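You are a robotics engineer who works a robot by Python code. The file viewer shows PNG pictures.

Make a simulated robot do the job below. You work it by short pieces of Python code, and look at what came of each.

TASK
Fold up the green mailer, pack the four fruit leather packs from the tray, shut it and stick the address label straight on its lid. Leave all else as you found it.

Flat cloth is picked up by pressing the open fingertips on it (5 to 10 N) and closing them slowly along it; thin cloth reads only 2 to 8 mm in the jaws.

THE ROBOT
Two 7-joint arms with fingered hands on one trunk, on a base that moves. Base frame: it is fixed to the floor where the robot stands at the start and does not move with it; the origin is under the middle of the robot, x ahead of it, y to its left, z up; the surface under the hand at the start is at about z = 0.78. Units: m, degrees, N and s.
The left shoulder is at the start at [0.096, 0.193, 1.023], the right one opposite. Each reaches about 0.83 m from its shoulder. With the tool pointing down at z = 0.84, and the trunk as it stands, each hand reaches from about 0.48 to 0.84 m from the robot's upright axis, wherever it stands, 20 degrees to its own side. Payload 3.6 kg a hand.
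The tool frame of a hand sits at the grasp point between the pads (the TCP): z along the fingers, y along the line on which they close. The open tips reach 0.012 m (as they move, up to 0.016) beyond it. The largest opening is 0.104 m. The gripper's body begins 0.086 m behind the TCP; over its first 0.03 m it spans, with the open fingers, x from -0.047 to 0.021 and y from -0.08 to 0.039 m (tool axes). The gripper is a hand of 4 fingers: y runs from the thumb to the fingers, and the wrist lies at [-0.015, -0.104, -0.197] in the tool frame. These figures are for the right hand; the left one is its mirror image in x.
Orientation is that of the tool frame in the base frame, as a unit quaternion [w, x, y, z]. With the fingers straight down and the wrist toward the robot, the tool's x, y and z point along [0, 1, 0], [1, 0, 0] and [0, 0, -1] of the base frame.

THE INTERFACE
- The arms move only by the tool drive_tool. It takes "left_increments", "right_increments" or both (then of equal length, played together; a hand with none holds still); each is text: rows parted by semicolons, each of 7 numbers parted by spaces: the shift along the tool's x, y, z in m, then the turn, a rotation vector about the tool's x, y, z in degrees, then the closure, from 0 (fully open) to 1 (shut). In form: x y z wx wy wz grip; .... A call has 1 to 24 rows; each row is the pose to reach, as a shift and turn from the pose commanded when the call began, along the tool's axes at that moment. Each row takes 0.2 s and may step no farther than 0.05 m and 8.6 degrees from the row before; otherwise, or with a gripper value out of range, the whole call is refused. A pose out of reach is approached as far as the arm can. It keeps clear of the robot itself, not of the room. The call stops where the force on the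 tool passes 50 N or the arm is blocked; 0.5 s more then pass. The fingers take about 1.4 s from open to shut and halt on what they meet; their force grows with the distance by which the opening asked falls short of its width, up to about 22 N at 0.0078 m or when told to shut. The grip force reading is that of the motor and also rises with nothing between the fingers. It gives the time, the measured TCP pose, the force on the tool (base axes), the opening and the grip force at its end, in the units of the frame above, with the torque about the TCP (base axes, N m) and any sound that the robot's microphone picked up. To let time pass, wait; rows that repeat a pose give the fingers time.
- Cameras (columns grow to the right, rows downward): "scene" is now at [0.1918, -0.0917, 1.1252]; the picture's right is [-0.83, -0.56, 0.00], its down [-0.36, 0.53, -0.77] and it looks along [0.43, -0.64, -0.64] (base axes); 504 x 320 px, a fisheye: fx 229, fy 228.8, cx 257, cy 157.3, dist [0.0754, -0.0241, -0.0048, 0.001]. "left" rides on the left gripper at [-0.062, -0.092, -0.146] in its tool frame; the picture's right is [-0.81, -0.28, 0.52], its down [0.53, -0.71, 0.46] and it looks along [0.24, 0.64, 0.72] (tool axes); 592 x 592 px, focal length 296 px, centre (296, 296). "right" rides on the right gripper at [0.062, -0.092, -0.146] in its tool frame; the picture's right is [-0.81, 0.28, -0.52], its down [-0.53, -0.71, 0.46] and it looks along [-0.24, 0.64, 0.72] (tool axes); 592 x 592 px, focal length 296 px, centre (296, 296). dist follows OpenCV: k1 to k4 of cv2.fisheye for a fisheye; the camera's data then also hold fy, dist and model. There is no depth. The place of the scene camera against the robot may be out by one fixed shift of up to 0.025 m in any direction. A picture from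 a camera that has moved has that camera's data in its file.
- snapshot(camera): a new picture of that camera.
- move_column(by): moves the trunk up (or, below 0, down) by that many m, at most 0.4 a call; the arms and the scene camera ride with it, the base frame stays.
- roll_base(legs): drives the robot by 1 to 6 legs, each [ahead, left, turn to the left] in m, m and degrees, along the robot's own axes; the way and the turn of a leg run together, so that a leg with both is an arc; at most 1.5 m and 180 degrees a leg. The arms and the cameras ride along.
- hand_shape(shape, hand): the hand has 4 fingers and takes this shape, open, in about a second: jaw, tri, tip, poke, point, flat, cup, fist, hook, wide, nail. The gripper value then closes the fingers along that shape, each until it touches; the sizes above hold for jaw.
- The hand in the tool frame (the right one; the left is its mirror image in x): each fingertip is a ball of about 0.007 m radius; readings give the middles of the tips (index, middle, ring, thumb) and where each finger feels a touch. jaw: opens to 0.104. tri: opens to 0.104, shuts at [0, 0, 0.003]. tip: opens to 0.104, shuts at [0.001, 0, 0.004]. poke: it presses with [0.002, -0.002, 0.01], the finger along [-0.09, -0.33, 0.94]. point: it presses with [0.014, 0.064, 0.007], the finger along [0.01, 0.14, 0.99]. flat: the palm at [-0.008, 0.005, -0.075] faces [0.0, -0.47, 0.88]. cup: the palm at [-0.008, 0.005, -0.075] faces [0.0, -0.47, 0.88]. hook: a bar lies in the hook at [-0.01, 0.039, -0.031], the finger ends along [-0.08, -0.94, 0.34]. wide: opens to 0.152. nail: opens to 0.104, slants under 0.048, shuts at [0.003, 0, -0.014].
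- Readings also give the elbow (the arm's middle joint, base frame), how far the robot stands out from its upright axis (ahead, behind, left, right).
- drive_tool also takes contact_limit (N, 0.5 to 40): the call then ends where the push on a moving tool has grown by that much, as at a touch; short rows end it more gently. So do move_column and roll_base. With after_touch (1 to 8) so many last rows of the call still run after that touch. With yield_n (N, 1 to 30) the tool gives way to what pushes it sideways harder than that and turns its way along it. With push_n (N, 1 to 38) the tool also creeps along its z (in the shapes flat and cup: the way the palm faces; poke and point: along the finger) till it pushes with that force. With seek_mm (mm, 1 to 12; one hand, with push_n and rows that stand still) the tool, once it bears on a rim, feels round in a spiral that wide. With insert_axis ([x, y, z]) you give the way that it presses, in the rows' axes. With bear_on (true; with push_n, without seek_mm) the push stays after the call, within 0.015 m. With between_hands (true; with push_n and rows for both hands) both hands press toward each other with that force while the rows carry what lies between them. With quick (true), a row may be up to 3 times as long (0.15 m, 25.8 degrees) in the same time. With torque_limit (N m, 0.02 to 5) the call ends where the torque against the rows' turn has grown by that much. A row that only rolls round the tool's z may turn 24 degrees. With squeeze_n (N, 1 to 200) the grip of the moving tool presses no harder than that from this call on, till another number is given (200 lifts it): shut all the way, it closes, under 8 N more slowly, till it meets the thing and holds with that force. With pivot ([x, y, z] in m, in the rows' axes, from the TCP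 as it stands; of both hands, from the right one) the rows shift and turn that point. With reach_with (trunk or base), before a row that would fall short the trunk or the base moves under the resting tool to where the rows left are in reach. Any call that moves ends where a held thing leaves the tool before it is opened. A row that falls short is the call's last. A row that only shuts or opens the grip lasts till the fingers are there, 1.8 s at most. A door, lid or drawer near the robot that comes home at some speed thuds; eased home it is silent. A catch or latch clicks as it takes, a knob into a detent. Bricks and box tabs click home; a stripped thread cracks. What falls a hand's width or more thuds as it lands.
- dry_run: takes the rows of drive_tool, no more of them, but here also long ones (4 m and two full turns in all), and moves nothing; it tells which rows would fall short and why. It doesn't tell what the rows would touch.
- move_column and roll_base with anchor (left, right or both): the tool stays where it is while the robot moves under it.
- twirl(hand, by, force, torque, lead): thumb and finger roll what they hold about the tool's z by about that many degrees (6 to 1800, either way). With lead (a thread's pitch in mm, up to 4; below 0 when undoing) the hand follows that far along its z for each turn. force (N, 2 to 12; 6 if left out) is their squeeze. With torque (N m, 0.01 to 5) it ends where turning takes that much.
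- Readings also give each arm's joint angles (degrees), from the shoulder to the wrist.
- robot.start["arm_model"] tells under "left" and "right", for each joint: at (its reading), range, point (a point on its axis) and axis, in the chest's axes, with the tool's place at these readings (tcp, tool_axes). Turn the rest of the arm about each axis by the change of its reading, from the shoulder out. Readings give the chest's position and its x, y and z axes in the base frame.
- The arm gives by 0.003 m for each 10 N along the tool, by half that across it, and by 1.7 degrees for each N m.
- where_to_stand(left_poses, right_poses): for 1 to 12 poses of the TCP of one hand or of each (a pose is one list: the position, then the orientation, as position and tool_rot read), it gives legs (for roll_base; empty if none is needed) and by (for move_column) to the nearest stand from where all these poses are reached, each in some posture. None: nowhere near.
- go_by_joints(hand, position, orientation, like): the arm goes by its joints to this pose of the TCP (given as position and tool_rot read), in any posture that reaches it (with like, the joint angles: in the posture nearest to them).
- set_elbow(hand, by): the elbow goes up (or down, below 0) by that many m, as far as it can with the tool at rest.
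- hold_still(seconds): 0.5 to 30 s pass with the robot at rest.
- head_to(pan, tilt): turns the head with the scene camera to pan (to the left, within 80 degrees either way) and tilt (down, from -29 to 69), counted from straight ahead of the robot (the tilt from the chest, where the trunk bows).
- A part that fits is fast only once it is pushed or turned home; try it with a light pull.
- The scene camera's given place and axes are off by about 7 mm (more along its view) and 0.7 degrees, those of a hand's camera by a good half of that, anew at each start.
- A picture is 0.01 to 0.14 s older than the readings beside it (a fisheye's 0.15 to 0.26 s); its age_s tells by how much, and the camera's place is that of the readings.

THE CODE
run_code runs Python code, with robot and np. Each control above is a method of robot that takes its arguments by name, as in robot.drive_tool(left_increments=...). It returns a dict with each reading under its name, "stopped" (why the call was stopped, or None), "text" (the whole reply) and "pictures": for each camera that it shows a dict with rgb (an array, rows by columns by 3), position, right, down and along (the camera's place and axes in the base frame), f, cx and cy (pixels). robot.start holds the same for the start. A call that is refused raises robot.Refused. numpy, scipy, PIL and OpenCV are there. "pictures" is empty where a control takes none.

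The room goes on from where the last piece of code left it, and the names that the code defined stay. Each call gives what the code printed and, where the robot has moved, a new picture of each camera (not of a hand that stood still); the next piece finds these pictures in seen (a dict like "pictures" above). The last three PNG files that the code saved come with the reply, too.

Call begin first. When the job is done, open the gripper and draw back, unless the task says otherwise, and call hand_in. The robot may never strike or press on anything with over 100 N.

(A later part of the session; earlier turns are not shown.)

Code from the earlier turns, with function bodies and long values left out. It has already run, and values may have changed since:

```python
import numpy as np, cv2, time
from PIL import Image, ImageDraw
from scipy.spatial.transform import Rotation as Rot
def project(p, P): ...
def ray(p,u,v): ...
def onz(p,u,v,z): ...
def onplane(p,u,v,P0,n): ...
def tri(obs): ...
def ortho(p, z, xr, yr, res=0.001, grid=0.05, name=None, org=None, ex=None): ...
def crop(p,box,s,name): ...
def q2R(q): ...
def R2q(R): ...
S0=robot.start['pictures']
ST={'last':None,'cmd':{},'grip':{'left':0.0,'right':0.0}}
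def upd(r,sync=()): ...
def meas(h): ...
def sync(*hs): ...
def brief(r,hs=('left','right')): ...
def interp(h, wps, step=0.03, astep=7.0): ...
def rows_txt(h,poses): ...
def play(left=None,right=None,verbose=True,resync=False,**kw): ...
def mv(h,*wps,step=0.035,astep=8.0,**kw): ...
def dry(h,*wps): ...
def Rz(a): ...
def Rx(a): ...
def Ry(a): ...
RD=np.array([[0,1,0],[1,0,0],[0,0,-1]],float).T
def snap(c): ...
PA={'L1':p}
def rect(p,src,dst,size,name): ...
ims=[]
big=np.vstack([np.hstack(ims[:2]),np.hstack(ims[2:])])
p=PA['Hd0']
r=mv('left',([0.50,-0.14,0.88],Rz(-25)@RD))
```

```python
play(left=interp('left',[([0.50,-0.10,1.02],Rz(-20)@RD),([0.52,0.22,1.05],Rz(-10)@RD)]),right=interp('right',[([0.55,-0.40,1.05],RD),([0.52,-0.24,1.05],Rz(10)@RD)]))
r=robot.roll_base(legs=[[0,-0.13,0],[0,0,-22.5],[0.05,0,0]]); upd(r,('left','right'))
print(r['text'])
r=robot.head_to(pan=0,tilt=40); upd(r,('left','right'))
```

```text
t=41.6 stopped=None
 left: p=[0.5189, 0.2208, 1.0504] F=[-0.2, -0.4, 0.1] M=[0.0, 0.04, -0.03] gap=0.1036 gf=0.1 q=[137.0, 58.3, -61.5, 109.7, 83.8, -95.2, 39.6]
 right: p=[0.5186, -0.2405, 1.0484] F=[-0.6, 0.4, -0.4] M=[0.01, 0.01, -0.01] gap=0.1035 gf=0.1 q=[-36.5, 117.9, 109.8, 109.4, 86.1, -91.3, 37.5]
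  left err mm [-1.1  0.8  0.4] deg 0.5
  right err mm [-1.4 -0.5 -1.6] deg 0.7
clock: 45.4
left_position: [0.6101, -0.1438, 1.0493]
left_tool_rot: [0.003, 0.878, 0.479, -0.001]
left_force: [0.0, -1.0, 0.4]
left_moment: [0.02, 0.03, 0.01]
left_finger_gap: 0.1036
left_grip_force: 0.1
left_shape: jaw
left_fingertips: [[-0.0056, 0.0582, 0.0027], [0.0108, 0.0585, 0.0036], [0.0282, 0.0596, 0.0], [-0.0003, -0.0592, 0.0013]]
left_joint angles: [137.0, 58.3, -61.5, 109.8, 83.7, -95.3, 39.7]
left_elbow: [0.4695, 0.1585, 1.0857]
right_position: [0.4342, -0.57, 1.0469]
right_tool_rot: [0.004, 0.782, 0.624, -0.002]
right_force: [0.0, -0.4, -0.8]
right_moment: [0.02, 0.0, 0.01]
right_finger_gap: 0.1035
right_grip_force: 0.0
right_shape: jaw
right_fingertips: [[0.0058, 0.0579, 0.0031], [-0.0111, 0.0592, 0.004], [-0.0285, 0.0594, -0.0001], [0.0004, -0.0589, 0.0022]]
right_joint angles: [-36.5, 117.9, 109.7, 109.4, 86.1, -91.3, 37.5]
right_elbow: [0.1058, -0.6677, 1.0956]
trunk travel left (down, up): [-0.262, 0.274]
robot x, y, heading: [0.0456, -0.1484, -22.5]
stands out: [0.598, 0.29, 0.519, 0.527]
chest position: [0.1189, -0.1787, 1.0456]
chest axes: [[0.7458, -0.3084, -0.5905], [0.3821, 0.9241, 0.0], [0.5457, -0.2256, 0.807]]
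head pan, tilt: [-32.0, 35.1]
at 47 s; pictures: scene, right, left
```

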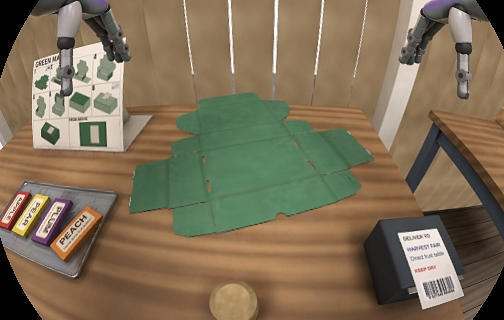

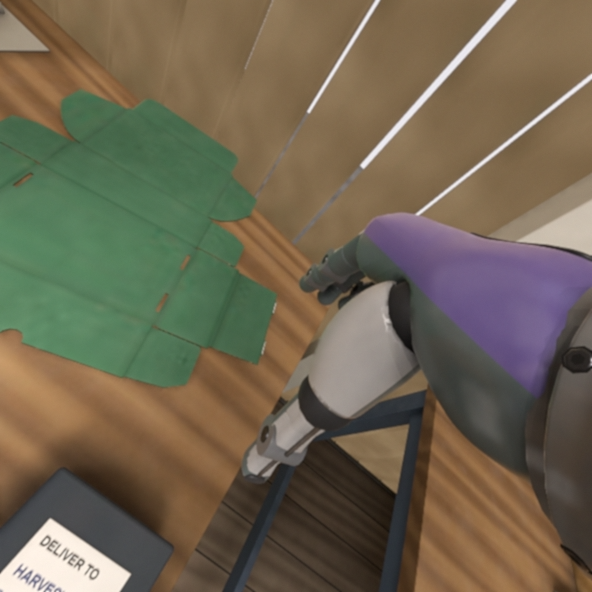

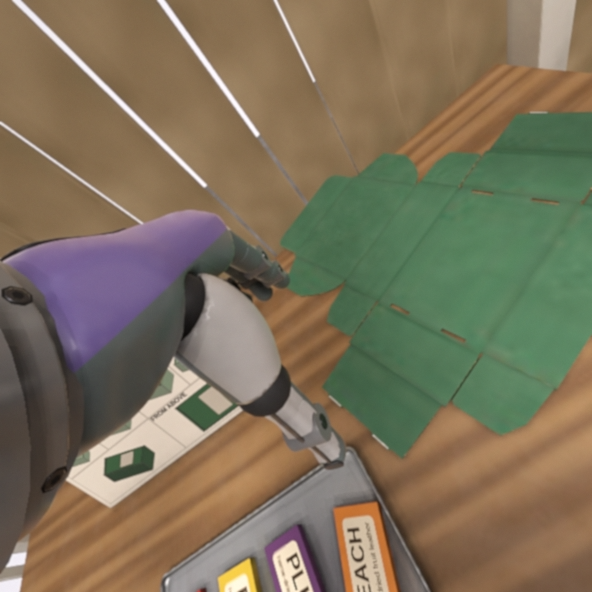

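```python
lib3 = r'''
W=Rz(-22.5)
def toT(p):
    if p.get('T'): return p
    q=dict(p)
    for k in ('position','right','down','along'): q[k]=W.T@np.asarray(p[k],float)
    q['T']=True; return q
def meas(h,r=None):
    r=r or ST['last']; return W.T@np.array(r[h+'_position'],float),W.T@q2R(r[h+'_tool_rot'])
def force(h,r=None):
    r=r or ST['last']; return W.T@np.array(r[h+'_force'],float)
def upd(r,sync_=()):
    ST['last']=r
    for h in sync_: ST['cmd'][h]=meas(h)
    return r
def tips(h,r=None):
    r=r or ST['last']; p,R=meas(h,r); return p+np.array(r[h+'_fingertips'])@R.T
KNOWN=set(robot.start.keys())
def brief(r,hs=('left','right')):
    s=f"t={r.get('clock')} stopped={r.get('stopped')}"
    for h in hs:
        s+=f"\n {h}: p={np.round(meas(h,r)[0],4)} F={np.round(force(h,r),1)} gap={r[h+'_finger_gap']} gf={r[h+'_grip_force']} q={np.round(r[h+'_joint angles']).astype(int).tolist()}"
    for k in r:
        if k not in KNOWN: s+=f"\n {k}: {r[k]}"
    print(s)
CAL={}
def fix(p,c):
    p=toT(p)
    if c in CAL and not p.get('fixed'):
        dt,dr=CAL[c]; M=np.stack([p['right'],p['down'],p['along']],1)
        q=dict(p); q['position']=p['position']+M@dt; M=M@Rot.from_rotvec(dr).as_matrix()
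        q['right'],q['down'],q['along']=M.T; q['fixed']=True; return q
    return p
def snap(c):
    r=robot.snapshot(camera=c); return fix(r['pictures'][c],c)
def shape(h,s):
    r=robot.hand_shape(shape=s,hand=h); upd(r); ST['grip'][h]=0.0; return r
'''
open('lib3.py','w').write(lib3); exec(lib3)
sync()
print(meas('left'),meas('right'))
V={'left':[],'right':[],'scene':[]}
V['scene'].append(snap('scene'))
ortho(V['scene'][0],0.78,(0.3,1.15),(-0.6,0.6),0.001,name='a.png')
for h in ('left','right'): V[h].append(snap(h))
```

```text
(array([0.61828096, 0.1005606 , 1.0497    ]), array([[ 0.17829385,  0.98397136,  0.00341434],
       [ 0.9839664 , -0.17827448, -0.00532245],
       [-0.00462845,  0.00430856, -0.99998001]])) (array([ 0.61887023, -0.36051087,  1.0473    ]), array([[-0.16806472,  0.98576294,  0.0050667 ],
       [ 0.98574258,  0.16809911, -0.0073657 ],
       [-0.00811254,  0.00375654, -0.99996004]]))
at 47 s; pictures: a.png
```

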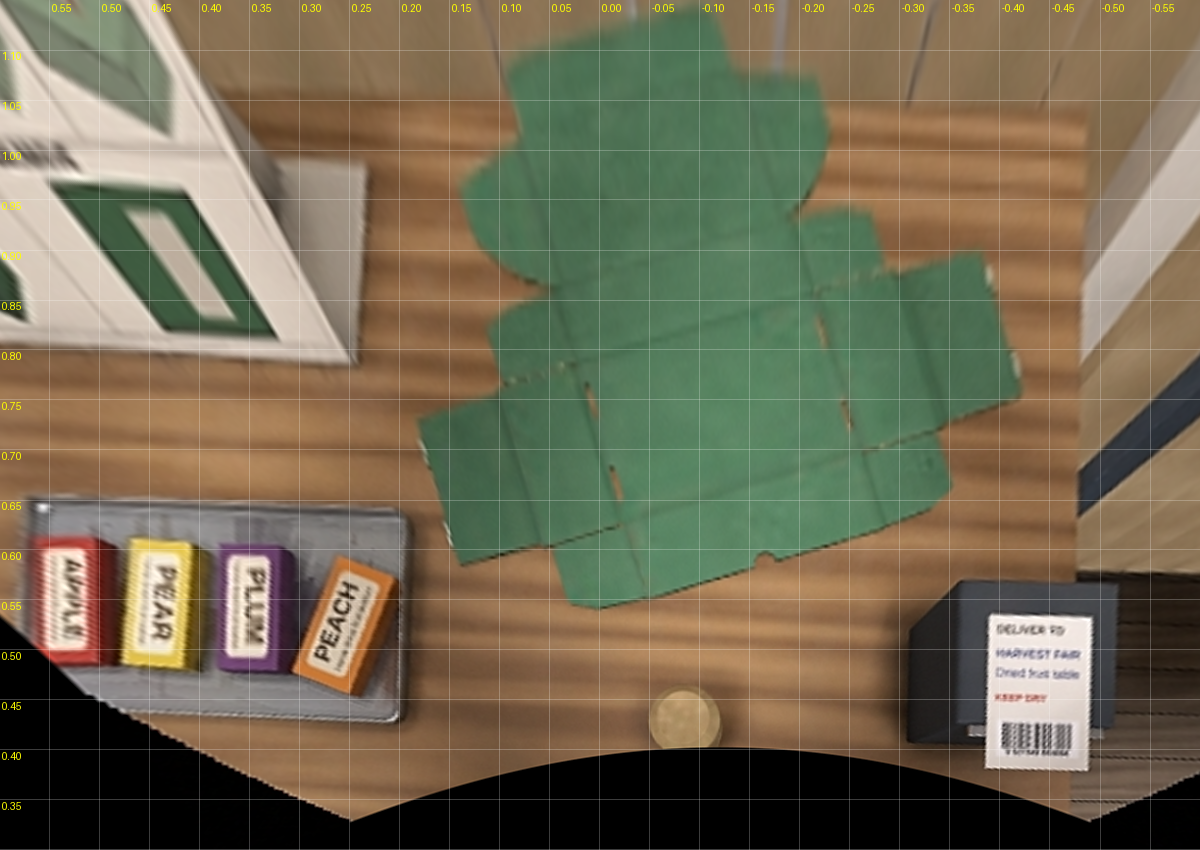

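```python
def mir(p,R,y0=-0.12):
    M=np.diag([1,-1,1.]); return np.array([p[0],2*y0-p[1],p[2]]), M@R@np.diag([-1,1,1.])
Ls=[([0.62,0.10,0.92],Rz(-15)@RD),([0.66,0.12,0.95],Rz(-50)@RD),([0.60,0.06,0.97],Ry(15)@Rz(10)@RD),([0.74,0.10,0.93],Rx(-15)@Rz(-30)@RD),([0.56,0.05,0.95],Ry(-15)@Rz(-10)@RD)]
for P,R in Ls:
    P2,R2=mir(P,R)
    play(left=interp('left',[(P,R)]),right=interp('right',[(P2,R2)]),verbose=False)
    upd(robot.hold_still(seconds=0.6)); brief(ST['last'])
    for h in ('left','right'): V[h].append(snap(h))
big=np.vstack([np.hstack([v['rgb'] for v in V[h][1:]]) for h in ('left','right')])
Image.fromarray(big).resize((1850,740),Image.LANCZOS).save('a.png')
```

```text
t=48.8 stopped=None
 left: p=[0.6205 0.101  0.9219] F=[-0.2 -1.   0.3] gap=0.1036 gf=0.1 q=[125, 67, -70, 121, 76, -77, 38]
 right: p=[ 0.6214 -0.3399  0.9197] F=[ 0.4 -0.  -0.4] gap=0.1035 gf=0.1 q=[-45, 112, 98, 121, 78, -73, 40]
 left_mean force: [-0.31, -0.08, 0.12]
 right_mean force: [0.11, -0.17, -0.22]
t=50.8 stopped=None
 left: p=[0.66   0.1212 0.9501] F=[ 0.5  0.  -1.1] gap=0.1036 gf=0.1 q=[126, 61, -67, 95, 102, -78, -15]
 right: p=[ 0.6598 -0.3599  0.9512] F=[ 0.4 -0.3 -0.6] gap=0.1035 gf=0.0 q=[-44, 117, 101, 95, 106, -73, -16]
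 left_mean force: [0.2, -0.19, 0.04]
 right_mean force: [0.03, -0.2, -0.05]
t=53.6 stopped=None
 left: p=[0.601  0.0612 0.9711] F=[-0.3  0.2 -0.1] gap=0.1036 gf=0.0 q=[140, 49, -76, 110, 85, -105, 68]
 right: p=[ 0.6007 -0.3007  0.9707] F=[-0.1  0.7  0.4] gap=0.1035 gf=0.1 q=[-30, 130, 92, 110, 89, -98, 68]
 left_mean force: [-0.24, 0.14, -0.07]
 right_mean force: [0.0, 0.56, -0.01]
t=56.0 stopped=None
 left: p=[0.7412 0.0999 0.9309] F=[ 0.   0.8 -1. ] gap=0.1036 gf=0.0 q=[119, 54, -65, 82, 96, -65, 0]
 right: p=[ 0.7413 -0.34    0.9309] F=[ 0.4 -0.6 -0.1] gap=0.1035 gf=0.0 q=[-52, 124, 101, 82, 104, -59, -1]
 left_mean force: [-0.53, 0.05, 0.0]
 right_mean force: [-0.14, 0.3, -0.1]
t=58.6 stopped=None
 left: p=[0.568  0.0514 0.9509] F=[0.3 0.4 0.7] gap=0.1036 gf=0.2 q=[127, 68, -67, 144, 62, -83, 64]
 right: p=[ 0.5666 -0.2917  0.9509] F=[0.7 0.1 0. ] gap=0.1035 gf=0.1 q=[-33, 110, 91, 144, 63, -76, 67]
 left_mean force: [-0.23, 0.09, 0.1]
 right_mean force: [0.34, 0.15, 0.24]
at 59 s; pictures: scene, right, left, a.png
```

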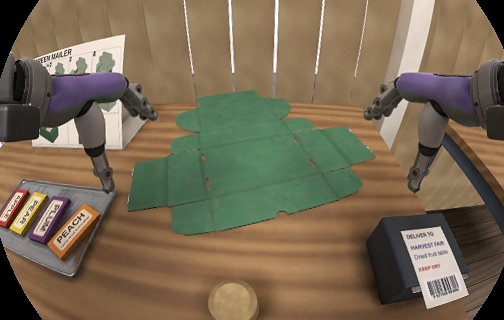

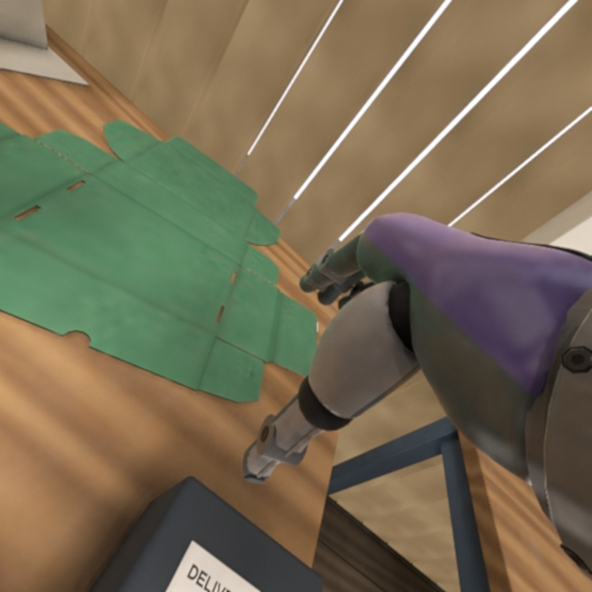

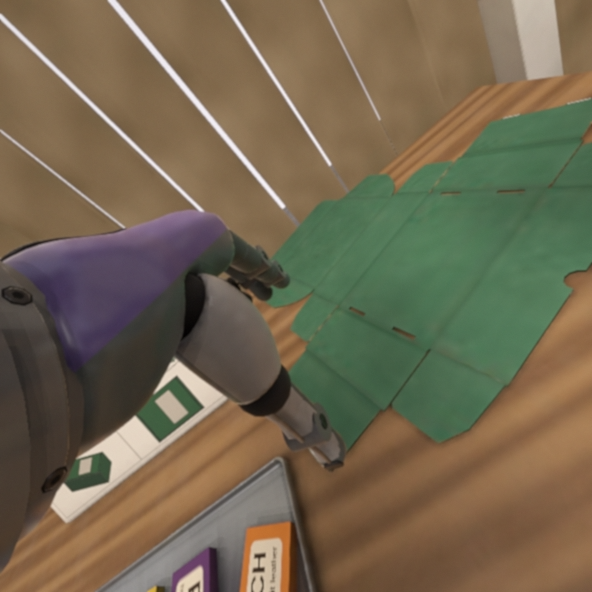

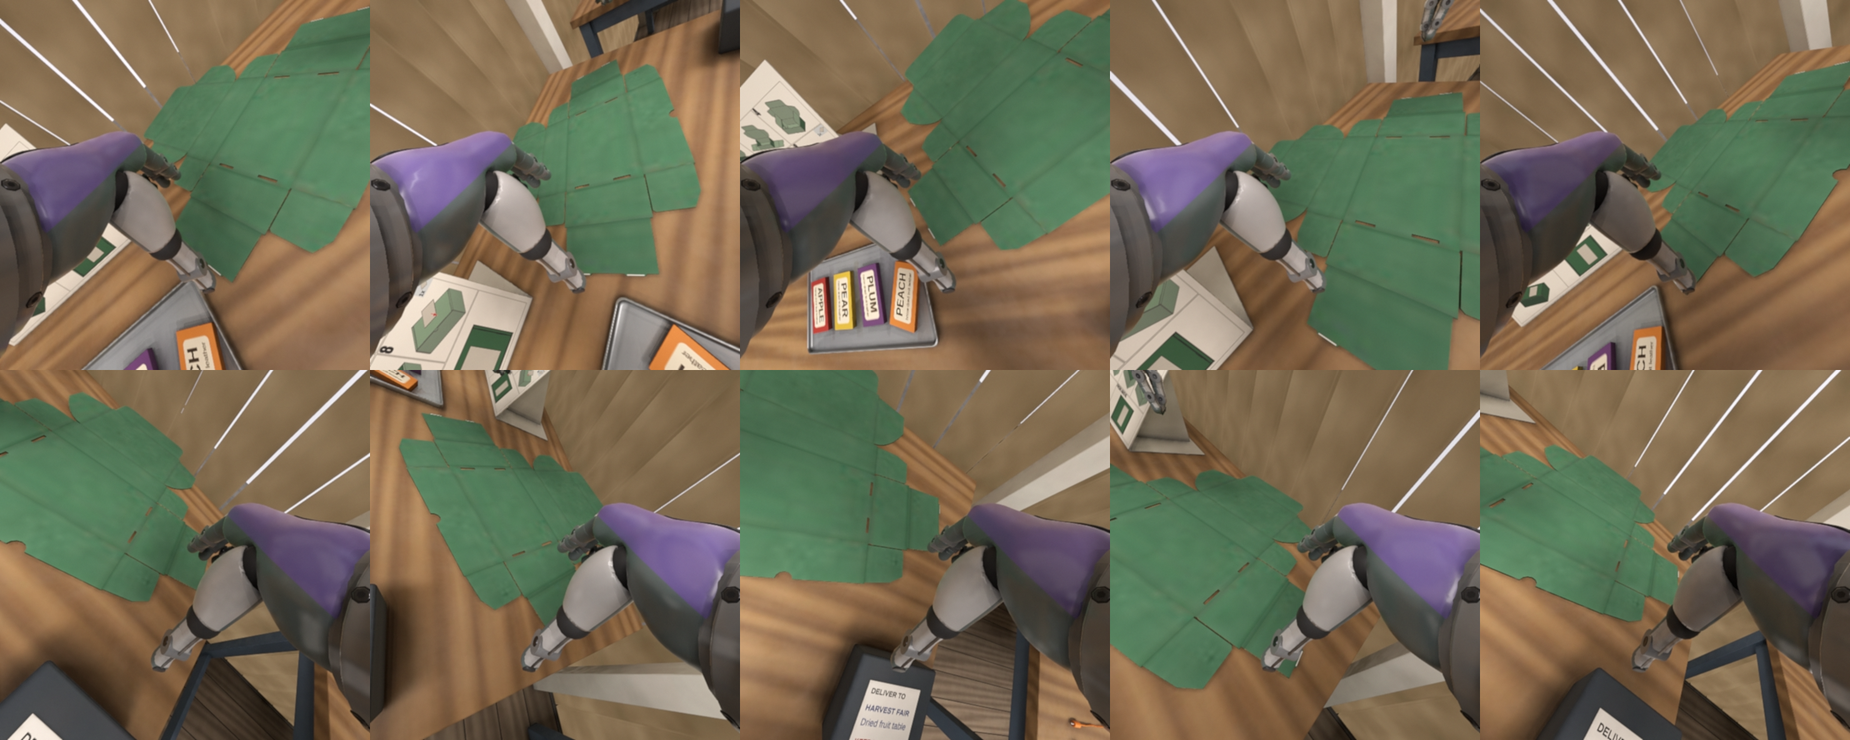

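```python
from scipy.optimize import least_squares
V['scene'].append(snap('scene'))
old=[('left',toT(S0['left'])),('right',toT(S0['right'])),('scene',toT(S0['scene'])),('left',toT(PA['L3'])),('left',toT(PA['L4'])),('right',toT(PA['R1'])),('scene',toT(PA['H0'])),('scene',toT(PA['H-35']))]
views=[(h,v) for h in V for v in V[h]]+old
# hand mask for left camera
hm=np.ones((592,592),np.uint8)
cv2.fillPoly(hm,[np.array([(0,248),(100,225),(200,203),(228,215),(240,235),(296,272),(292,296),(268,308),(292,368),(335,408),(352,465),(328,476),(280,445),(235,410),(172,365),(120,425),(85,455),(50,520),(0,580)])],0)
def vmask(c,p):
    if c=='left': return hm
    if c=='right': return hm[:,::-1].copy()
    m=np.zeros(p['rgb'].shape[:2],np.uint8); m[3:-3,40:-40]=1; return m
def green(rgb):
    f=rgb.astype(np.float32); return (f[...,1]-f[...,0])/(f[...,1]+f[...,0]+1)
XR=(0.48,1.15);YR=(-0.47,0.24);RES=0.0005
xs=np.arange(XR[1],XR[0],-RES); ys=np.arange(YR[1],YR[0],-RES); GX,GY=np.meshgrid(xs,ys,indexing='ij')
def og(c,p,z=0.782):
    uv=project(p,np.stack([GX,GY,np.full_like(GX,z)],-1)).astype(np.float32)
    return cv2.remap(green(p['rgb']),uv[...,0],uv[...,1],cv2.INTER_CUBIC),cv2.remap(vmask(c,p),uv[...,0],uv[...,1],cv2.INTER_NEAREST)
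O=[og(c,p) for c,p in views]
feat=[(0.547,0.027),(0.59,-0.165),(0.655,-0.345),(0.74,-0.41),(0.885,-0.365),(0.58,0.135),(0.725,0.175),(0.60,0.048),(0.71,-0.33),(0.76,0.095),(0.865,-0.28),(0.855,0.045),(0.92,-0.185),(0.81,0.105),(0.925,-0.255),(0.66,-0.02),(0.74,0.003),(0.725,-0.24),(0.805,-0.218),(0.95,0.13),(1.055,-0.205),(0.985,0.075)]
obs=[]
for fi,(fx,fy) in enumerate(feat):
    r0=int((XR[1]-fx)/RES); c0=int((YR[1]-fy)/RES); hw=45; sw=45
    ok=[i for i,(g,m) in enumerate(O) if r0-hw-sw>=0 and c0-hw-sw>=0 and m[r0-hw-10:r0+hw+10,c0-hw-10:c0+hw+10].min()==1]
    if len(ok)<3: continue
    ref=min([i for i in ok if views[i][0]!='scene'] or ok,key=lambda i:np.linalg.norm(views[i][1]['position']-[fx,fy,0.78])**2/(views[i][1]['position'][2]-0.78))
    T=O[ref][0][r0-hw:r0+hw,c0-hw:c0+hw]
    for i in ok:
        S=O[i][0][r0-hw-sw:r0+hw+sw,c0-hw-sw:c0+hw+sw]
        m=cv2.matchTemplate(S,T,cv2.TM_CCOEFF_NORMED); _,mx,_,loc=cv2.minMaxLoc(m)
        if mx<0.8 or min(loc)==0 or max(loc)==2*sw: continue
        P=np.array([xs[r0+loc[1]-sw],ys[c0+loc[0]-sw],0.782])
        obs.append((i,fi,project(views[i][1],P)))
print(len(obs))
cams=['left','right','scene']
def applycal(p,x):
    M=np.stack([p['right'],p['down'],p['along']],1); q=dict(p); q['position']=p['position']+M@x[:3]
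    M=M@Rot.from_rotvec(x[3:6]).as_matrix(); q['right'],q['down'],q['along']=M.T; return q
def resid(x):
    pts=x[18:].reshape(-1,3); Q=[applycal(p,x[6*cams.index(c):6*cams.index(c)+6]) for c,p in views]
    r=[project(Q[i],pts[fi])-uv for i,fi,uv in obs]
    pri=x[:18]/np.array([.005]*3+[.008]*3+[.005]*3+[.008]*3+[.015]*3+[.015]*3)*0.5
    return np.concatenate([np.ravel(r),pri,(pts[:,2]-0.782)*10,(pts[:,:2]-np.array(feat)).ravel()])
x0=np.concatenate([np.zeros(18),np.array([(a,b,0.782) for a,b in feat]).ravel()])
print('rms0',np.sqrt(np.mean(resid(x0)[:2*len(obs)]**2)))
s=least_squares(resid,x0,loss='soft_l1',x_scale=0.01)
rr=resid(s.x)[:2*len(obs)].reshape(-1,2); print('rms',np.sqrt(np.mean(rr**2)),'med',np.median(np.abs(rr)))
for i,c in enumerate(cams): print(c,np.round(s.x[6*i:6*i+3]*1000,1),np.round(np.degrees(s.x[6*i+3:6*i+6]),2))
for fi,P in enumerate(s.x[18:].reshape(-1,3)): print(fi,np.round(P,4),sum(o[1]==fi for o in obs))
for i in range(len(views)): 
    k=[j for j,o in enumerate(obs) if o[0]==i]; print(i,views[i][0],len(k),np.round(rr[k].mean(0),2) if k else None,end=' | ')
```

```text
304
rms0 2.792851363691611
rms 0.5371568498862235 med 0.26232460741694297
left [-0.1  3.   0.7] [0.25 0.48 0.35]
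right [-1.9  1.   3.9] [0.11 0.4  0.27]
scene [-4.3  3.4 14.9] [-0.13  0.04  0.23]
0 [0.5447 0.0287 0.7835] 15
1 [ 0.5929 -0.1679  0.7831] 11
2 [ 0.6573 -0.3431  0.7838] 10
3 [ 0.741  -0.4098  0.7842] 6
4 [ 0.8834 -0.3667  0.785 ] 11
5 [0.5792 0.1385 0.7837] 11
6 [0.7239 0.1747 0.7834] 9
7 [0.5972 0.0489 0.7835] 15
8 [ 0.7126 -0.327   0.7838] 10
9 [0.7555 0.0938 0.7836] 12
10 [ 0.8654 -0.278   0.7842] 17
11 [0.8525 0.0419 0.7828] 18
12 [ 0.9224 -0.1845  0.7826] 19
13 [0.8064 0.1011 0.7846] 14
14 [ 0.9244 -0.2537  0.7849] 16
15 [ 0.6573 -0.0179  0.7828] 16
16 [0.7363 0.0047 0.7834] 19
17 [ 0.7277 -0.2383  0.7837] 16
18 [ 0.8075 -0.2161  0.7836] 16
19 [0.9462 0.1249 0.7844] 15
20 [ 1.0499 -0.2086  0.7865] 12
21 [0.9824 0.0704 0.7828] 16
0 left 15 [ 0.4  -0.82] | 1 left 12 [-0.29 -0.02] | 2 left 15 [-0.02  0.33] | 3 left 10 [-0.17 -0.59] | 4 left 10 [0.38 0.01] | 5 left 13 [-0.99 -0.18] | 6 right 13 [-0.29  0.21] | 7 right 13 [0.43 0.91] | 8 right 15 [ 0.02 -0.15] | 9 right 10 [ 0.55 -0.24] | 10 right 10 [-0.53  0.39] | 11 right 12 [0.39 0.36] | 12 scene 21 [ 0.16 -0.15] | 13 scene 21 [-0.18 -0.06] | 14 left 12 [-0.04  0.13] | 15 right 12 [ 0.09 -1.2 ] | 16 scene 17 [ 0.07 -0.15] | 17 left 17 [0.75 0.16] | 18 left 12 [-0.37  1.03] | 19 right 9 [-1.14 -0.88] | 20 scene 15 [0.18 0.05] | 21 scene 20 [-0.14  0.33] |
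at 59 s; pictures: none, as the robot has not moved
```

```python
for i,c in enumerate(cams): CAL[c]=(s.x[6*i:6*i+3].copy(),s.x[6*i+3:6*i+6].copy())
import pickle; pickle.dump(CAL,open('cal.pkl','wb'))
a=np.radians(17.6); ex=np.array([np.cos(a),np.sin(a)]); org=np.array([0.7322,-0.1169])
res=0.0004; xr=(-0.18,0.41); yr=(-0.31,0.31)
X,Y=np.meshgrid(np.arange(xr[1],xr[0],-res),np.arange(yr[1],yr[0],-res),indexing='ij')
P=np.stack([org[0]+X*ex[0]-Y*ex[1],org[1]+X*ex[1]+Y*ex[0],np.full_like(X,0.7835)],-1)
acc=np.zeros(X.shape+(3,)); ws=np.zeros(X.shape)+1e-30
for c,p in views[:12]:
    p=fix(p,c); uv=project(p,P).astype(np.float32)
    im=cv2.remap(p['rgb'],uv[...,0],uv[...,1],cv2.INTER_CUBIC); m=cv2.remap(vmask(c,p),uv[...,0],uv[...,1],cv2.INTER_NEAREST)
    J=np.abs(np.gradient(uv[...,0],axis=0)*np.gradient(uv[...,1],axis=1)-np.gradient(uv[...,0],axis=1)*np.gradient(uv[...,1],axis=0))
    w=cv2.GaussianBlur(cv2.erode(m,np.ones((25,25))).astype(np.float32),(21,21),0)*np.clip(J,0,1).astype(float)**4
    acc+=im*w[...,None]; ws+=w
im=Image.fromarray(np.clip(acc/ws[...,None],0,255).astype(np.uint8)); d=ImageDraw.Draw(im,'RGBA')
for x in np.arange(-0.15,0.41,0.05): r_=(xr[1]-x)/res; d.line([(0,r_),(20,r_)],fill=(255,255,0,255)); d.text((22,r_-5),f'{x:.2f}')
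for y in np.arange(-0.3,0.31,0.05): c_=(yr[1]-y)/res; d.line([(c_,0),(c_,20)],fill=(255,255,0,255)); d.text((c_,22),f'{y:.2f}')
im.save('a.png'); print(im.size)
```

```text
(1550, 1475)
at 59 s; pictures: a.png
```

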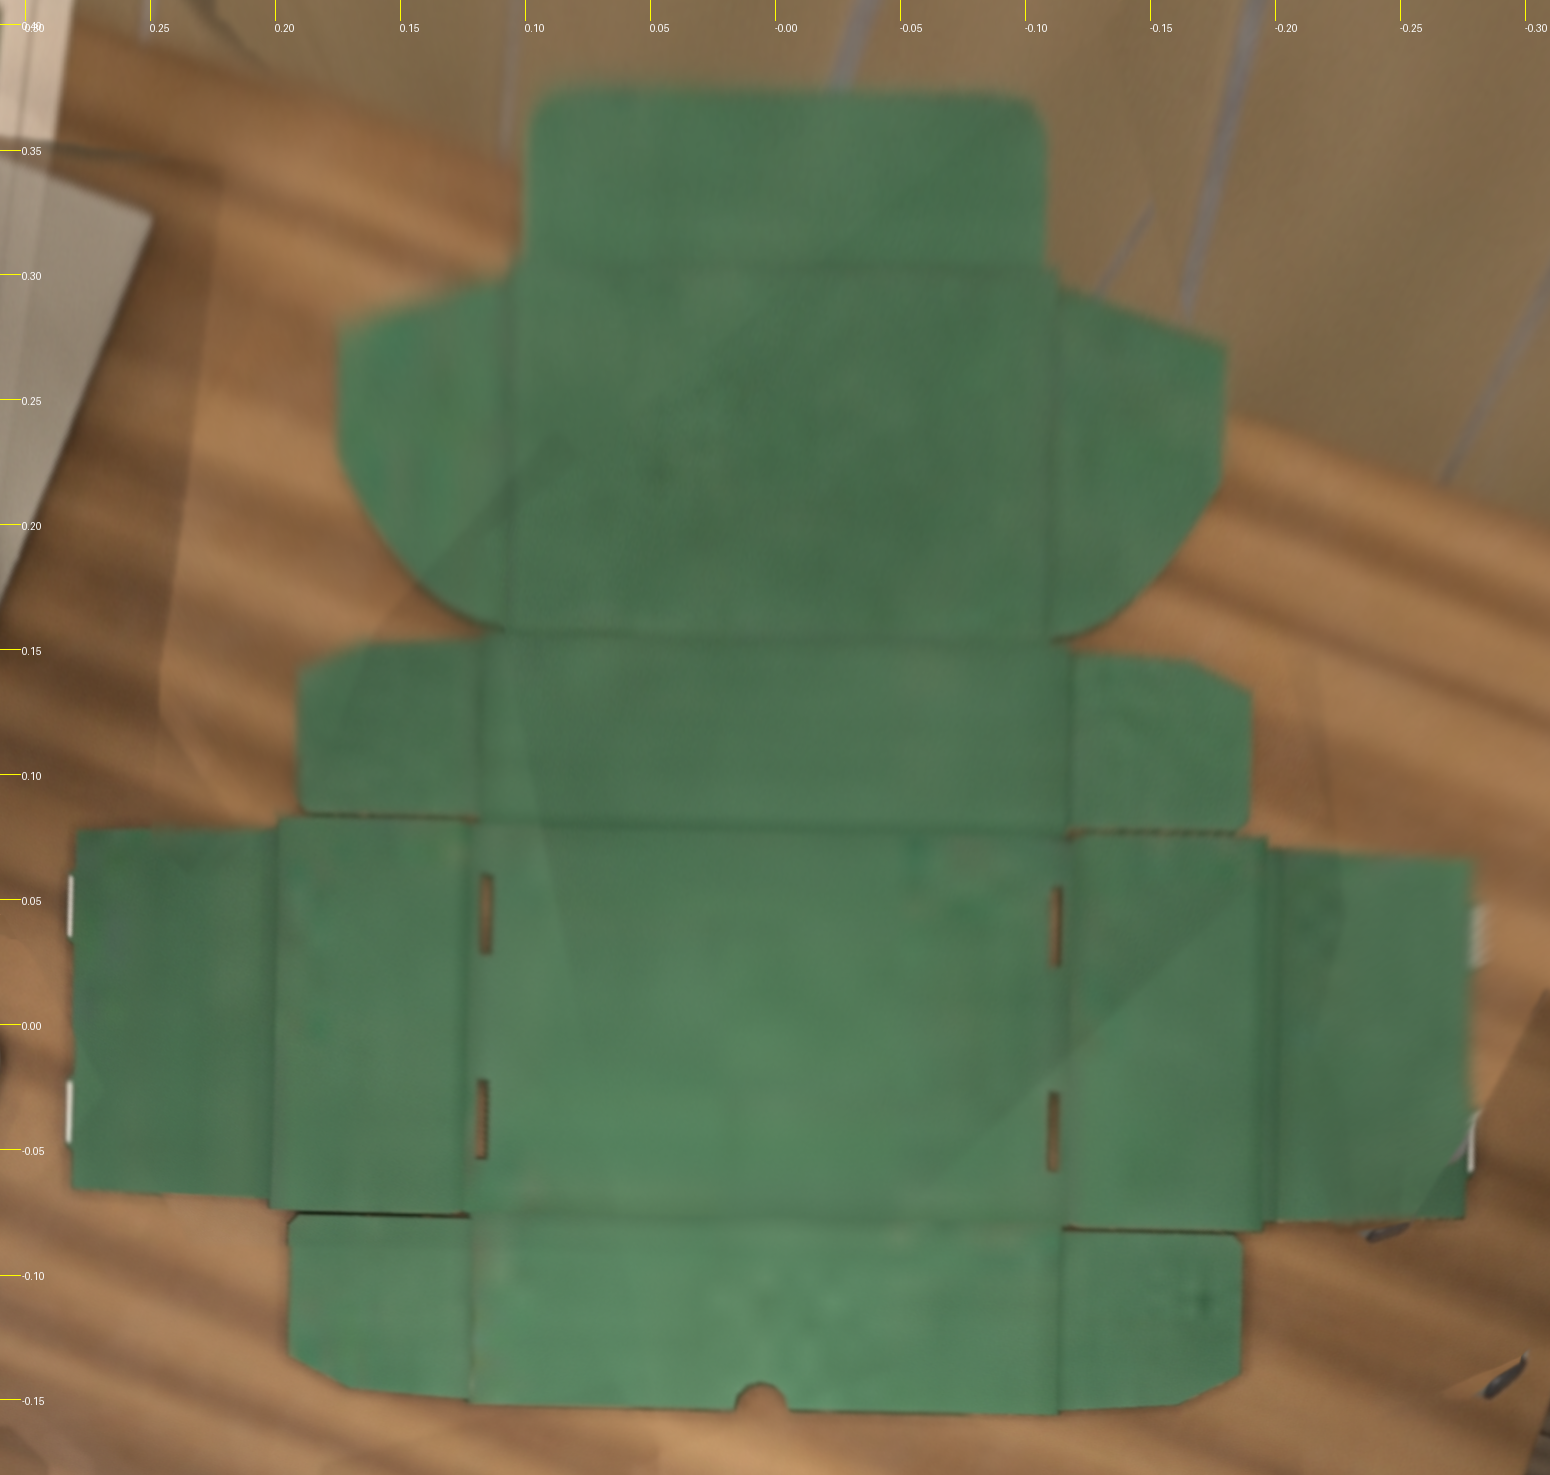

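```python
play(left=interp('left',[([0.66,0.12,0.95],Rz(-10)@RD)]),right=interp('right',[([0.66,-0.25,0.95],Rz(20)@RD)]),verbose=False)
r=robot.head_to(pan=-10,tilt=25); upd(r)
SH={}
ims=[];ims2=[]
def rec(nm):
    r=ST['last']; print(nm,r['right_finger_gap'],r['right_fingertips']); a=snap('right'); b=snap('scene'); SH[nm]=(r,a,b)
    c=project(b,meas('right')[0]+[0,0,0.04]).astype(int)
    ims.append(np.array(Image.fromarray(a['rgb']).crop((150,180,480,510)))); ims2.append(np.array(Image.fromarray(b['rgb']).crop((c[0]-55,c[1]-55,c[0]+55,c[1]+55)).resize((330,330),Image.LANCZOS)))
shape('right','nail'); rec('nail0')
for g in (0.5,0.7,0.85,1.0):
    mv('right',(None,None,g),verbose=False); upd(robot.hold_still(seconds=0.5)); rec(f'nail{g}')
Image.fromarray(np.vstack([np.hstack(ims),np.hstack(ims2)])).save('a.png')
ims=[];ims2=[]
for s_ in ('poke','point','flat','hook','tip'):
    shape('right',s_); upd(robot.hold_still(seconds=0.5)); rec(s_)
Image.fromarray(np.vstack([np.hstack(ims),np.hstack(ims2)])).save('b.png')
```

```text
nail0 0.1035 [[0.0013, 0.0583, 0.0034], [-0.0093, -0.003, -0.0458], [-0.0252, -0.0062, -0.0523], [0.0004, -0.0589, 0.0022]]
nail0.5 0.052 [[-0.0005, 0.0327, -0.0114], [-0.0088, -0.0029, -0.0473], [-0.0248, -0.0072, -0.055], [0.0001, -0.0341, -0.012]]
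nail0.7 0.0311 [[0.0025, 0.0228, -0.0136], [-0.0089, -0.0034, -0.0469], [-0.0248, -0.0072, -0.055], [0.0026, -0.0226, -0.0157]]
nail0.85 0.0164 [[0.0032, 0.0154, -0.0143], [-0.0088, -0.0045, -0.0466], [-0.025, -0.0071, -0.0559], [0.002, -0.0159, -0.0149]]
nail1.0 0.0001 [[0.0054, 0.0029, -0.0142], [-0.0089, -0.0036, -0.0529], [-0.0254, -0.0069, -0.0606], [0.0015, -0.0059, -0.0167]]
poke 0.0001 [[0.0022, 0.0015, 0.0035], [-0.0086, -0.004, -0.0472], [-0.0249, -0.0063, -0.0562], [0.0057, -0.0027, -0.0412]]
point 0.0001 [[0.0145, 0.0613, 0.0004], [-0.0095, -0.0074, -0.058], [-0.0255, -0.0095, -0.0617], [0.0173, 0.0308, -0.0274]]
flat 0.0 [[0.0117, 0.0942, -0.0221], [-0.011, 0.1065, -0.0193], [-0.0329, 0.0973, -0.0243], [0.041, 0.0564, -0.0472]]
hook 0.0396 [[0.0083, 0.0332, -0.0173], [-0.0107, 0.0373, -0.0097], [-0.0276, 0.0313, -0.0156], [0.0504, 0.0497, -0.0404]]
tip 0.0973 [[0.0008, 0.0584, 0.0024], [-0.0094, -0.003, -0.0474], [-0.0249, -0.0071, -0.0549], [0.0005, -0.0597, 0.0018]]
at 79 s; pictures: scene, right, left, a.png, b.png
```

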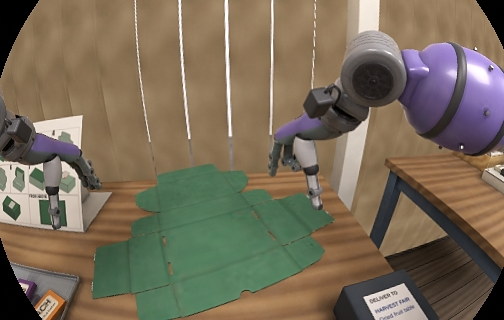

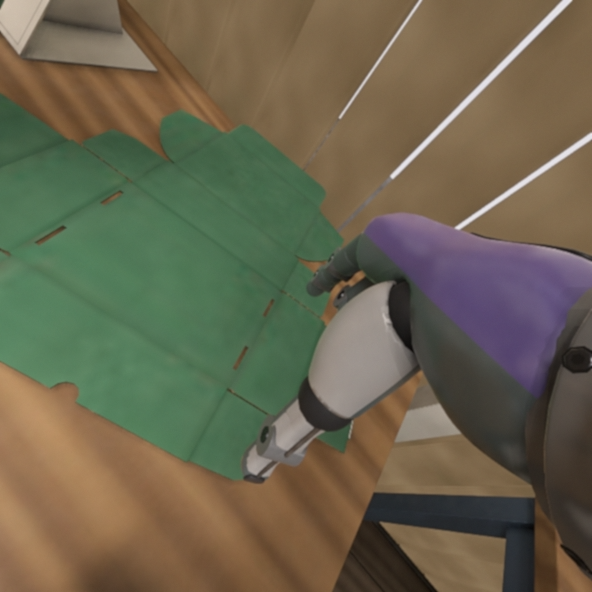

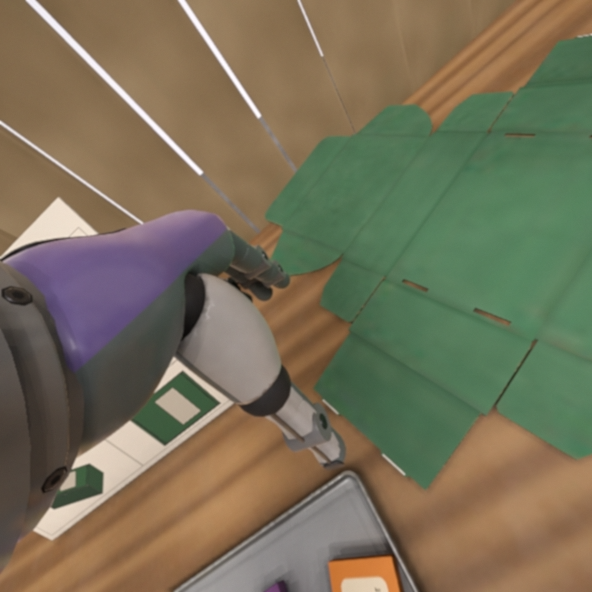

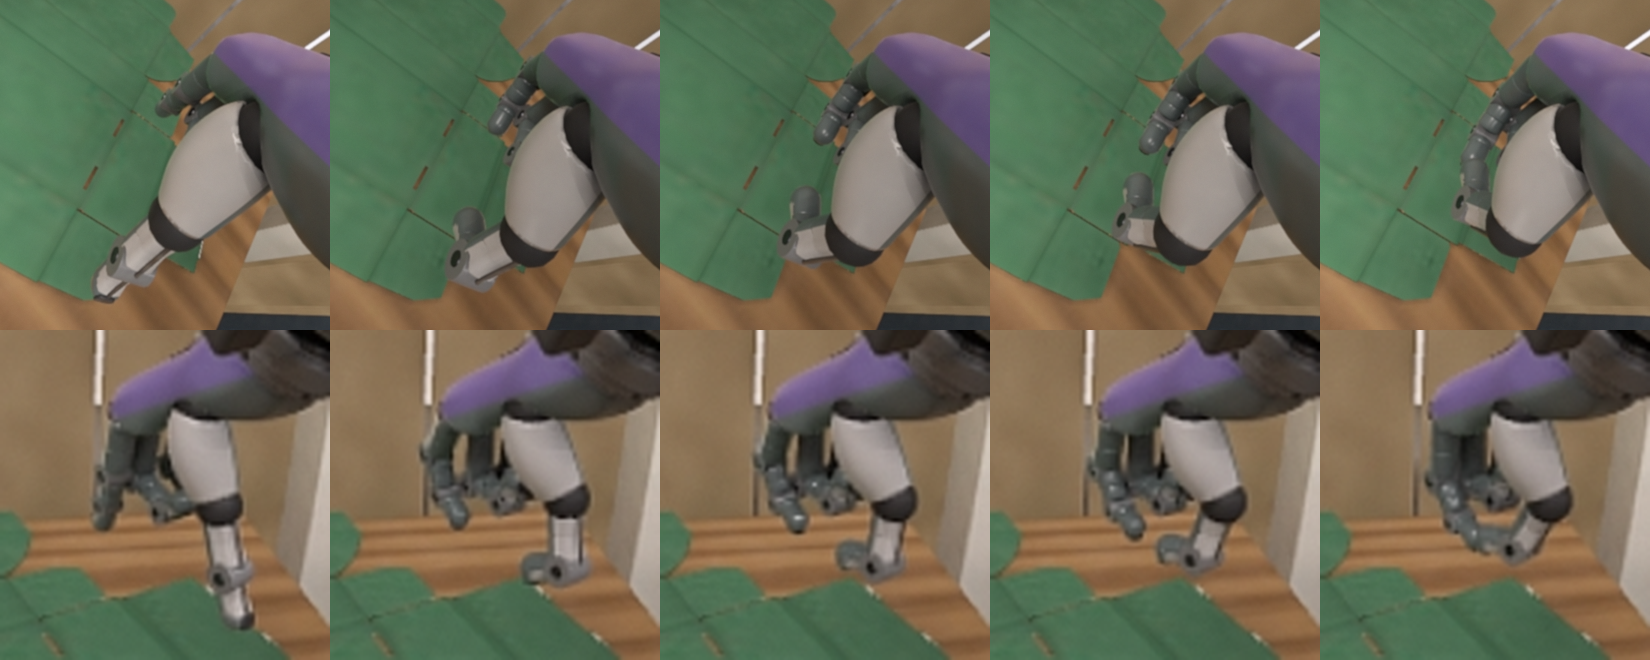

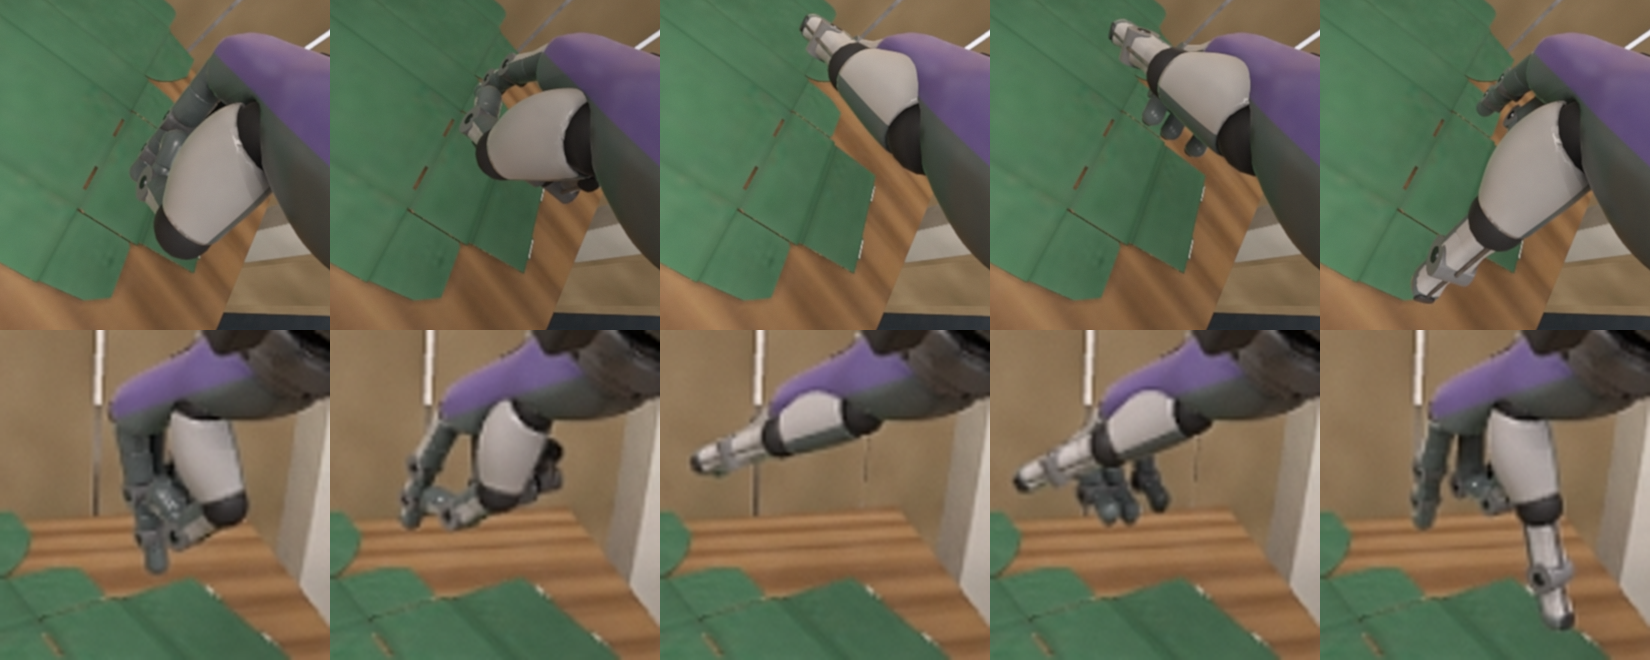

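```python
shape('right','jaw')
r=robot.head_to(pan=0,tilt=42); upd(r); sync()
c0=np.array([0.7330,-0.1141])
play(left=interp('left',[([0.62,0.20,0.98],Rz(-10)@RD)]),right=interp('right',[([c0[0],c0[1],0.90],Rz(28)@RD),([c0[0],c0[1],0.812],Rz(28)@RD)]))
r=mv('right',([c0[0],c0[1],0.785],None),step=0.002,contact_limit=3)
print(r['text']); print(tips('right'))
```

```text
t=84.7 stopped=None
 left: p=[0.621  0.2    0.9802] F=[ 0.5 -0.3 -0.1] gap=0.1036 gf=0.1 q=[128, 74, -63, 110, 85, -84, 24]
 right: p=[ 0.7116 -0.1615  0.9165] F=[-0.2 -0.7  0.3] gap=0.1027 gf=0.0 q=[-43, 147, 91, 95, 76, -67, 41]
 right hand out of reach, approached as far as the arm can: row 5 (row 5: joint 2 at its end (1 is at the shoulder); short by 0.029 m and 1.0 degrees)
 left joints allow a turn about the tool's z of: [110.0, -150.0]
 right joints allow a turn about the tool's z of: [0.0, -30.0]
  left err mm [ 1.  -0.   0.2] deg 0.4
  right err mm [-21.4 -47.4 104.5] deg 2.7
t=87.8 stopped=None
 right: p=[ 0.7119 -0.1618  0.8882] F=[-0.6 -0.  -0.2] gap=0.1027 gf=0.0 q=[-45, 146, 89, 97, 73, -64, 43]
 right joints allow a turn about the tool's z of: [0.0, -30.0]
  right err mm [-21.1 -47.7 103.2] deg 2.7
clock: 87.8
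left_position: [0.6504, -0.053, 0.9799]
left_tool_rot: [-0.002, 0.878, 0.479, -0.002]
left_force: [-0.3, 0.4, 0.2]
left_moment: [0.01, -0.03, 0.02]
left_finger_gap: 0.1036
left_grip_force: 0.0
left_shape: jaw
left_fingertips: [[-0.0056, 0.0582, 0.0027], [0.0108, 0.0585, 0.0036], [0.0282, 0.0596, 0.0], [-0.0003, -0.0592, 0.0013]]
left_joint angles: [127.9, 74.3, -62.9, 109.5, 84.6, -83.5, 24.5]
left_elbow: [0.4199, 0.2252, 1.0447]
right_position: [0.5958, -0.4219, 0.8882]
right_tool_rot: [-0.001, 0.69, 0.724, -0.001]
right_force: [-0.6, 0.2, -0.2]
right_moment: [0.0, 0.02, 0.01]
right_finger_gap: 0.1027
right_grip_force: 0.0
right_shape: jaw
right_fingertips: [[0.0054, 0.0561, 0.004], [-0.0113, 0.0584, 0.0041], [-0.0272, 0.0595, 0.0008], [0.0005, -0.0597, 0.0018]]
right_joint angles: [-44.9, 146.1, 88.7, 96.7, 73.4, -64.0, 42.9]
right_elbow: [0.2547, -0.6061, 1.0696]
right joints allow a turn about the tool's z of: [0.0, -30.0]
trunk travel left (down, up): [-0.257, 0.279]
robot x, y, heading: [0.0458, -0.1484, -22.5]
stands out: [0.69, 0.291, 0.556, 0.406]
chest position: [0.12, -0.1795, 1.04]
chest axes: [[0.7434, -0.3074, -0.594], [0.3821, 0.9241, 0.0], [0.5489, -0.227, 0.8045]]
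head pan, tilt: [0.0, 41.9]
[[ 0.76032504 -0.13296799  0.88404178]
 [ 0.76952991 -0.14709062  0.88393414]
 [ 0.77731696 -0.1609978   0.88722993]
 [ 0.65768999 -0.18680247  0.88656883]]
at 88 s; pictures: scene, right, left
```

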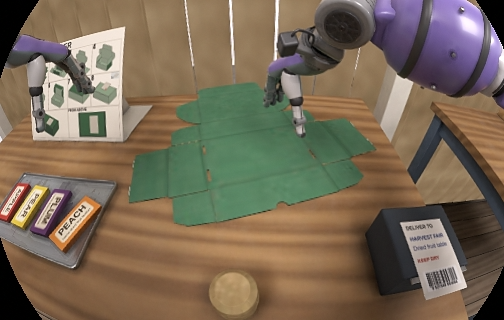

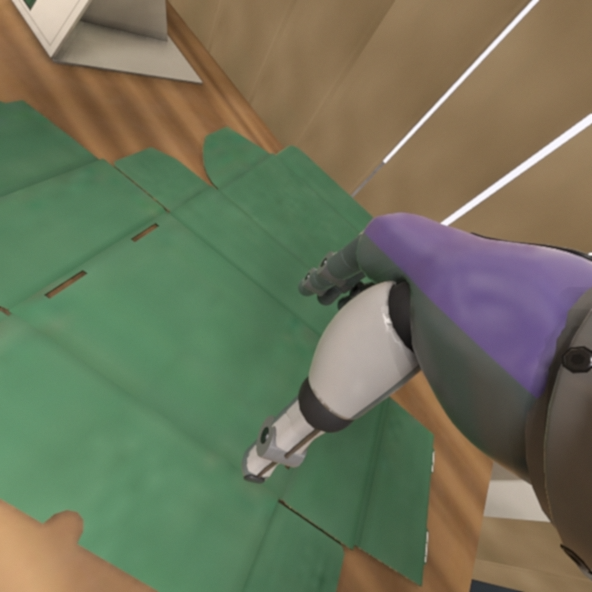

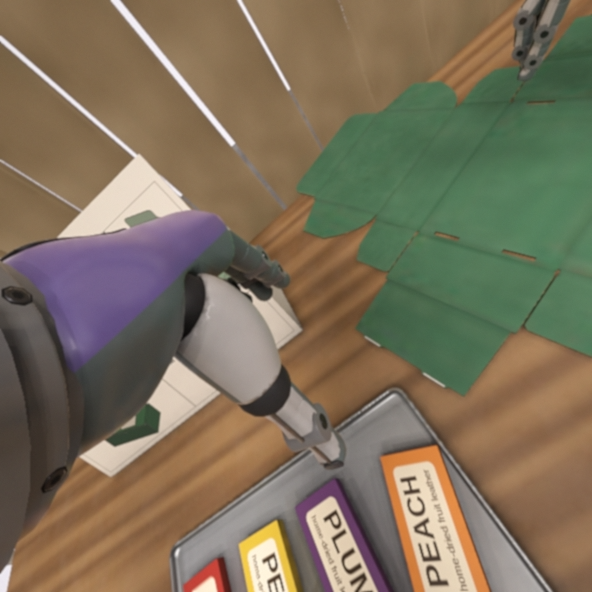

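```python
lib4 = r'''
class Short(Exception): pass
def play(left=None,right=None,verbose=True,resync=False,allow_short=False,**kw):
    P={h:x for h,x in (('left',left),('right',right)) if x}
    n=max(len(x) for x in P.values())
    for h in P: P[h]=list(P[h])+[P[h][-1]]*(n-len(P[h]))
    short=False
    for i in range(0,n,24):
        args={h+'_increments':rows_txt(h,P[h][i:i+24]) for h in P}
        r=robot.drive_tool(**args,**kw); upd(r)
        for h in P:
            p,R,g=P[h][i:i+24][-1]; ST['cmd'][h]=(p,R); ST['grip'][h]=g
        short=any('out of reach' in k for k in r)
        if r['stopped'] or short:
            sync(*P.keys()); break
    if resync or 'push_n' in kw or 'yield_n' in kw: sync(*P.keys())
    if verbose or short or r['stopped']:
        brief(r,tuple(P.keys()))
        for h in P:
            p,R,g=P[h][-1]; pm,Rm=meas(h)
            print(f'  {h} err mm',np.round((pm-p)*1000,1),'deg',round(float(np.degrees(Rot.from_matrix(R.T@Rm).magnitude())),1))
    if short and not allow_short: raise Short('fell short')
    if r['stopped'] and 'contact_limit' not in kw: raise Short(r['stopped'])
    return r
def goj(h,p,R,like=None):
    kw={} if like is None else {'like':list(like)}
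    r=robot.go_by_joints(hand=h,position=[float(v) for v in W@np.asarray(p,float)],orientation=R2q(W@R),**kw); upd(r,(h,)); brief(r,(h,)); return r
def hold(t=0.6):
    return upd(robot.hold_still(seconds=t))
'''
open('lib4.py','w').write(lib4); exec(lib4)
sync()
mv('right',([0.62,-0.36,1.05],Rz(15)@RD),([0.56,-0.46,1.08],Rz(10)@RD))
goj('right',[0.58,-0.44,1.08],Rz(10)@RD,like=[135,70,-65,110,85,-95,24])
```

```text
t=90.7 stopped=None
 right: p=[ 0.5599 -0.4596  1.0802] F=[-0.8  0.8 -0.6] gap=0.1028 gf=0.1 q=[-20, 103, 101, 107, 97, -94, 23]
 right joints allow a turn about the tool's z of: [120.0, -90.0]
  right err mm [-0.1  0.4  0.2] deg 0.5
t=96.3 stopped=None
 right: p=[ 0.5805 -0.4392  1.0805] F=[ 0.7 -1.   0.5] gap=0.1028 gf=0.0 q=[-37, 110, 122, 104, 92, -101, 25]
at 96 s; pictures: scene, right
```

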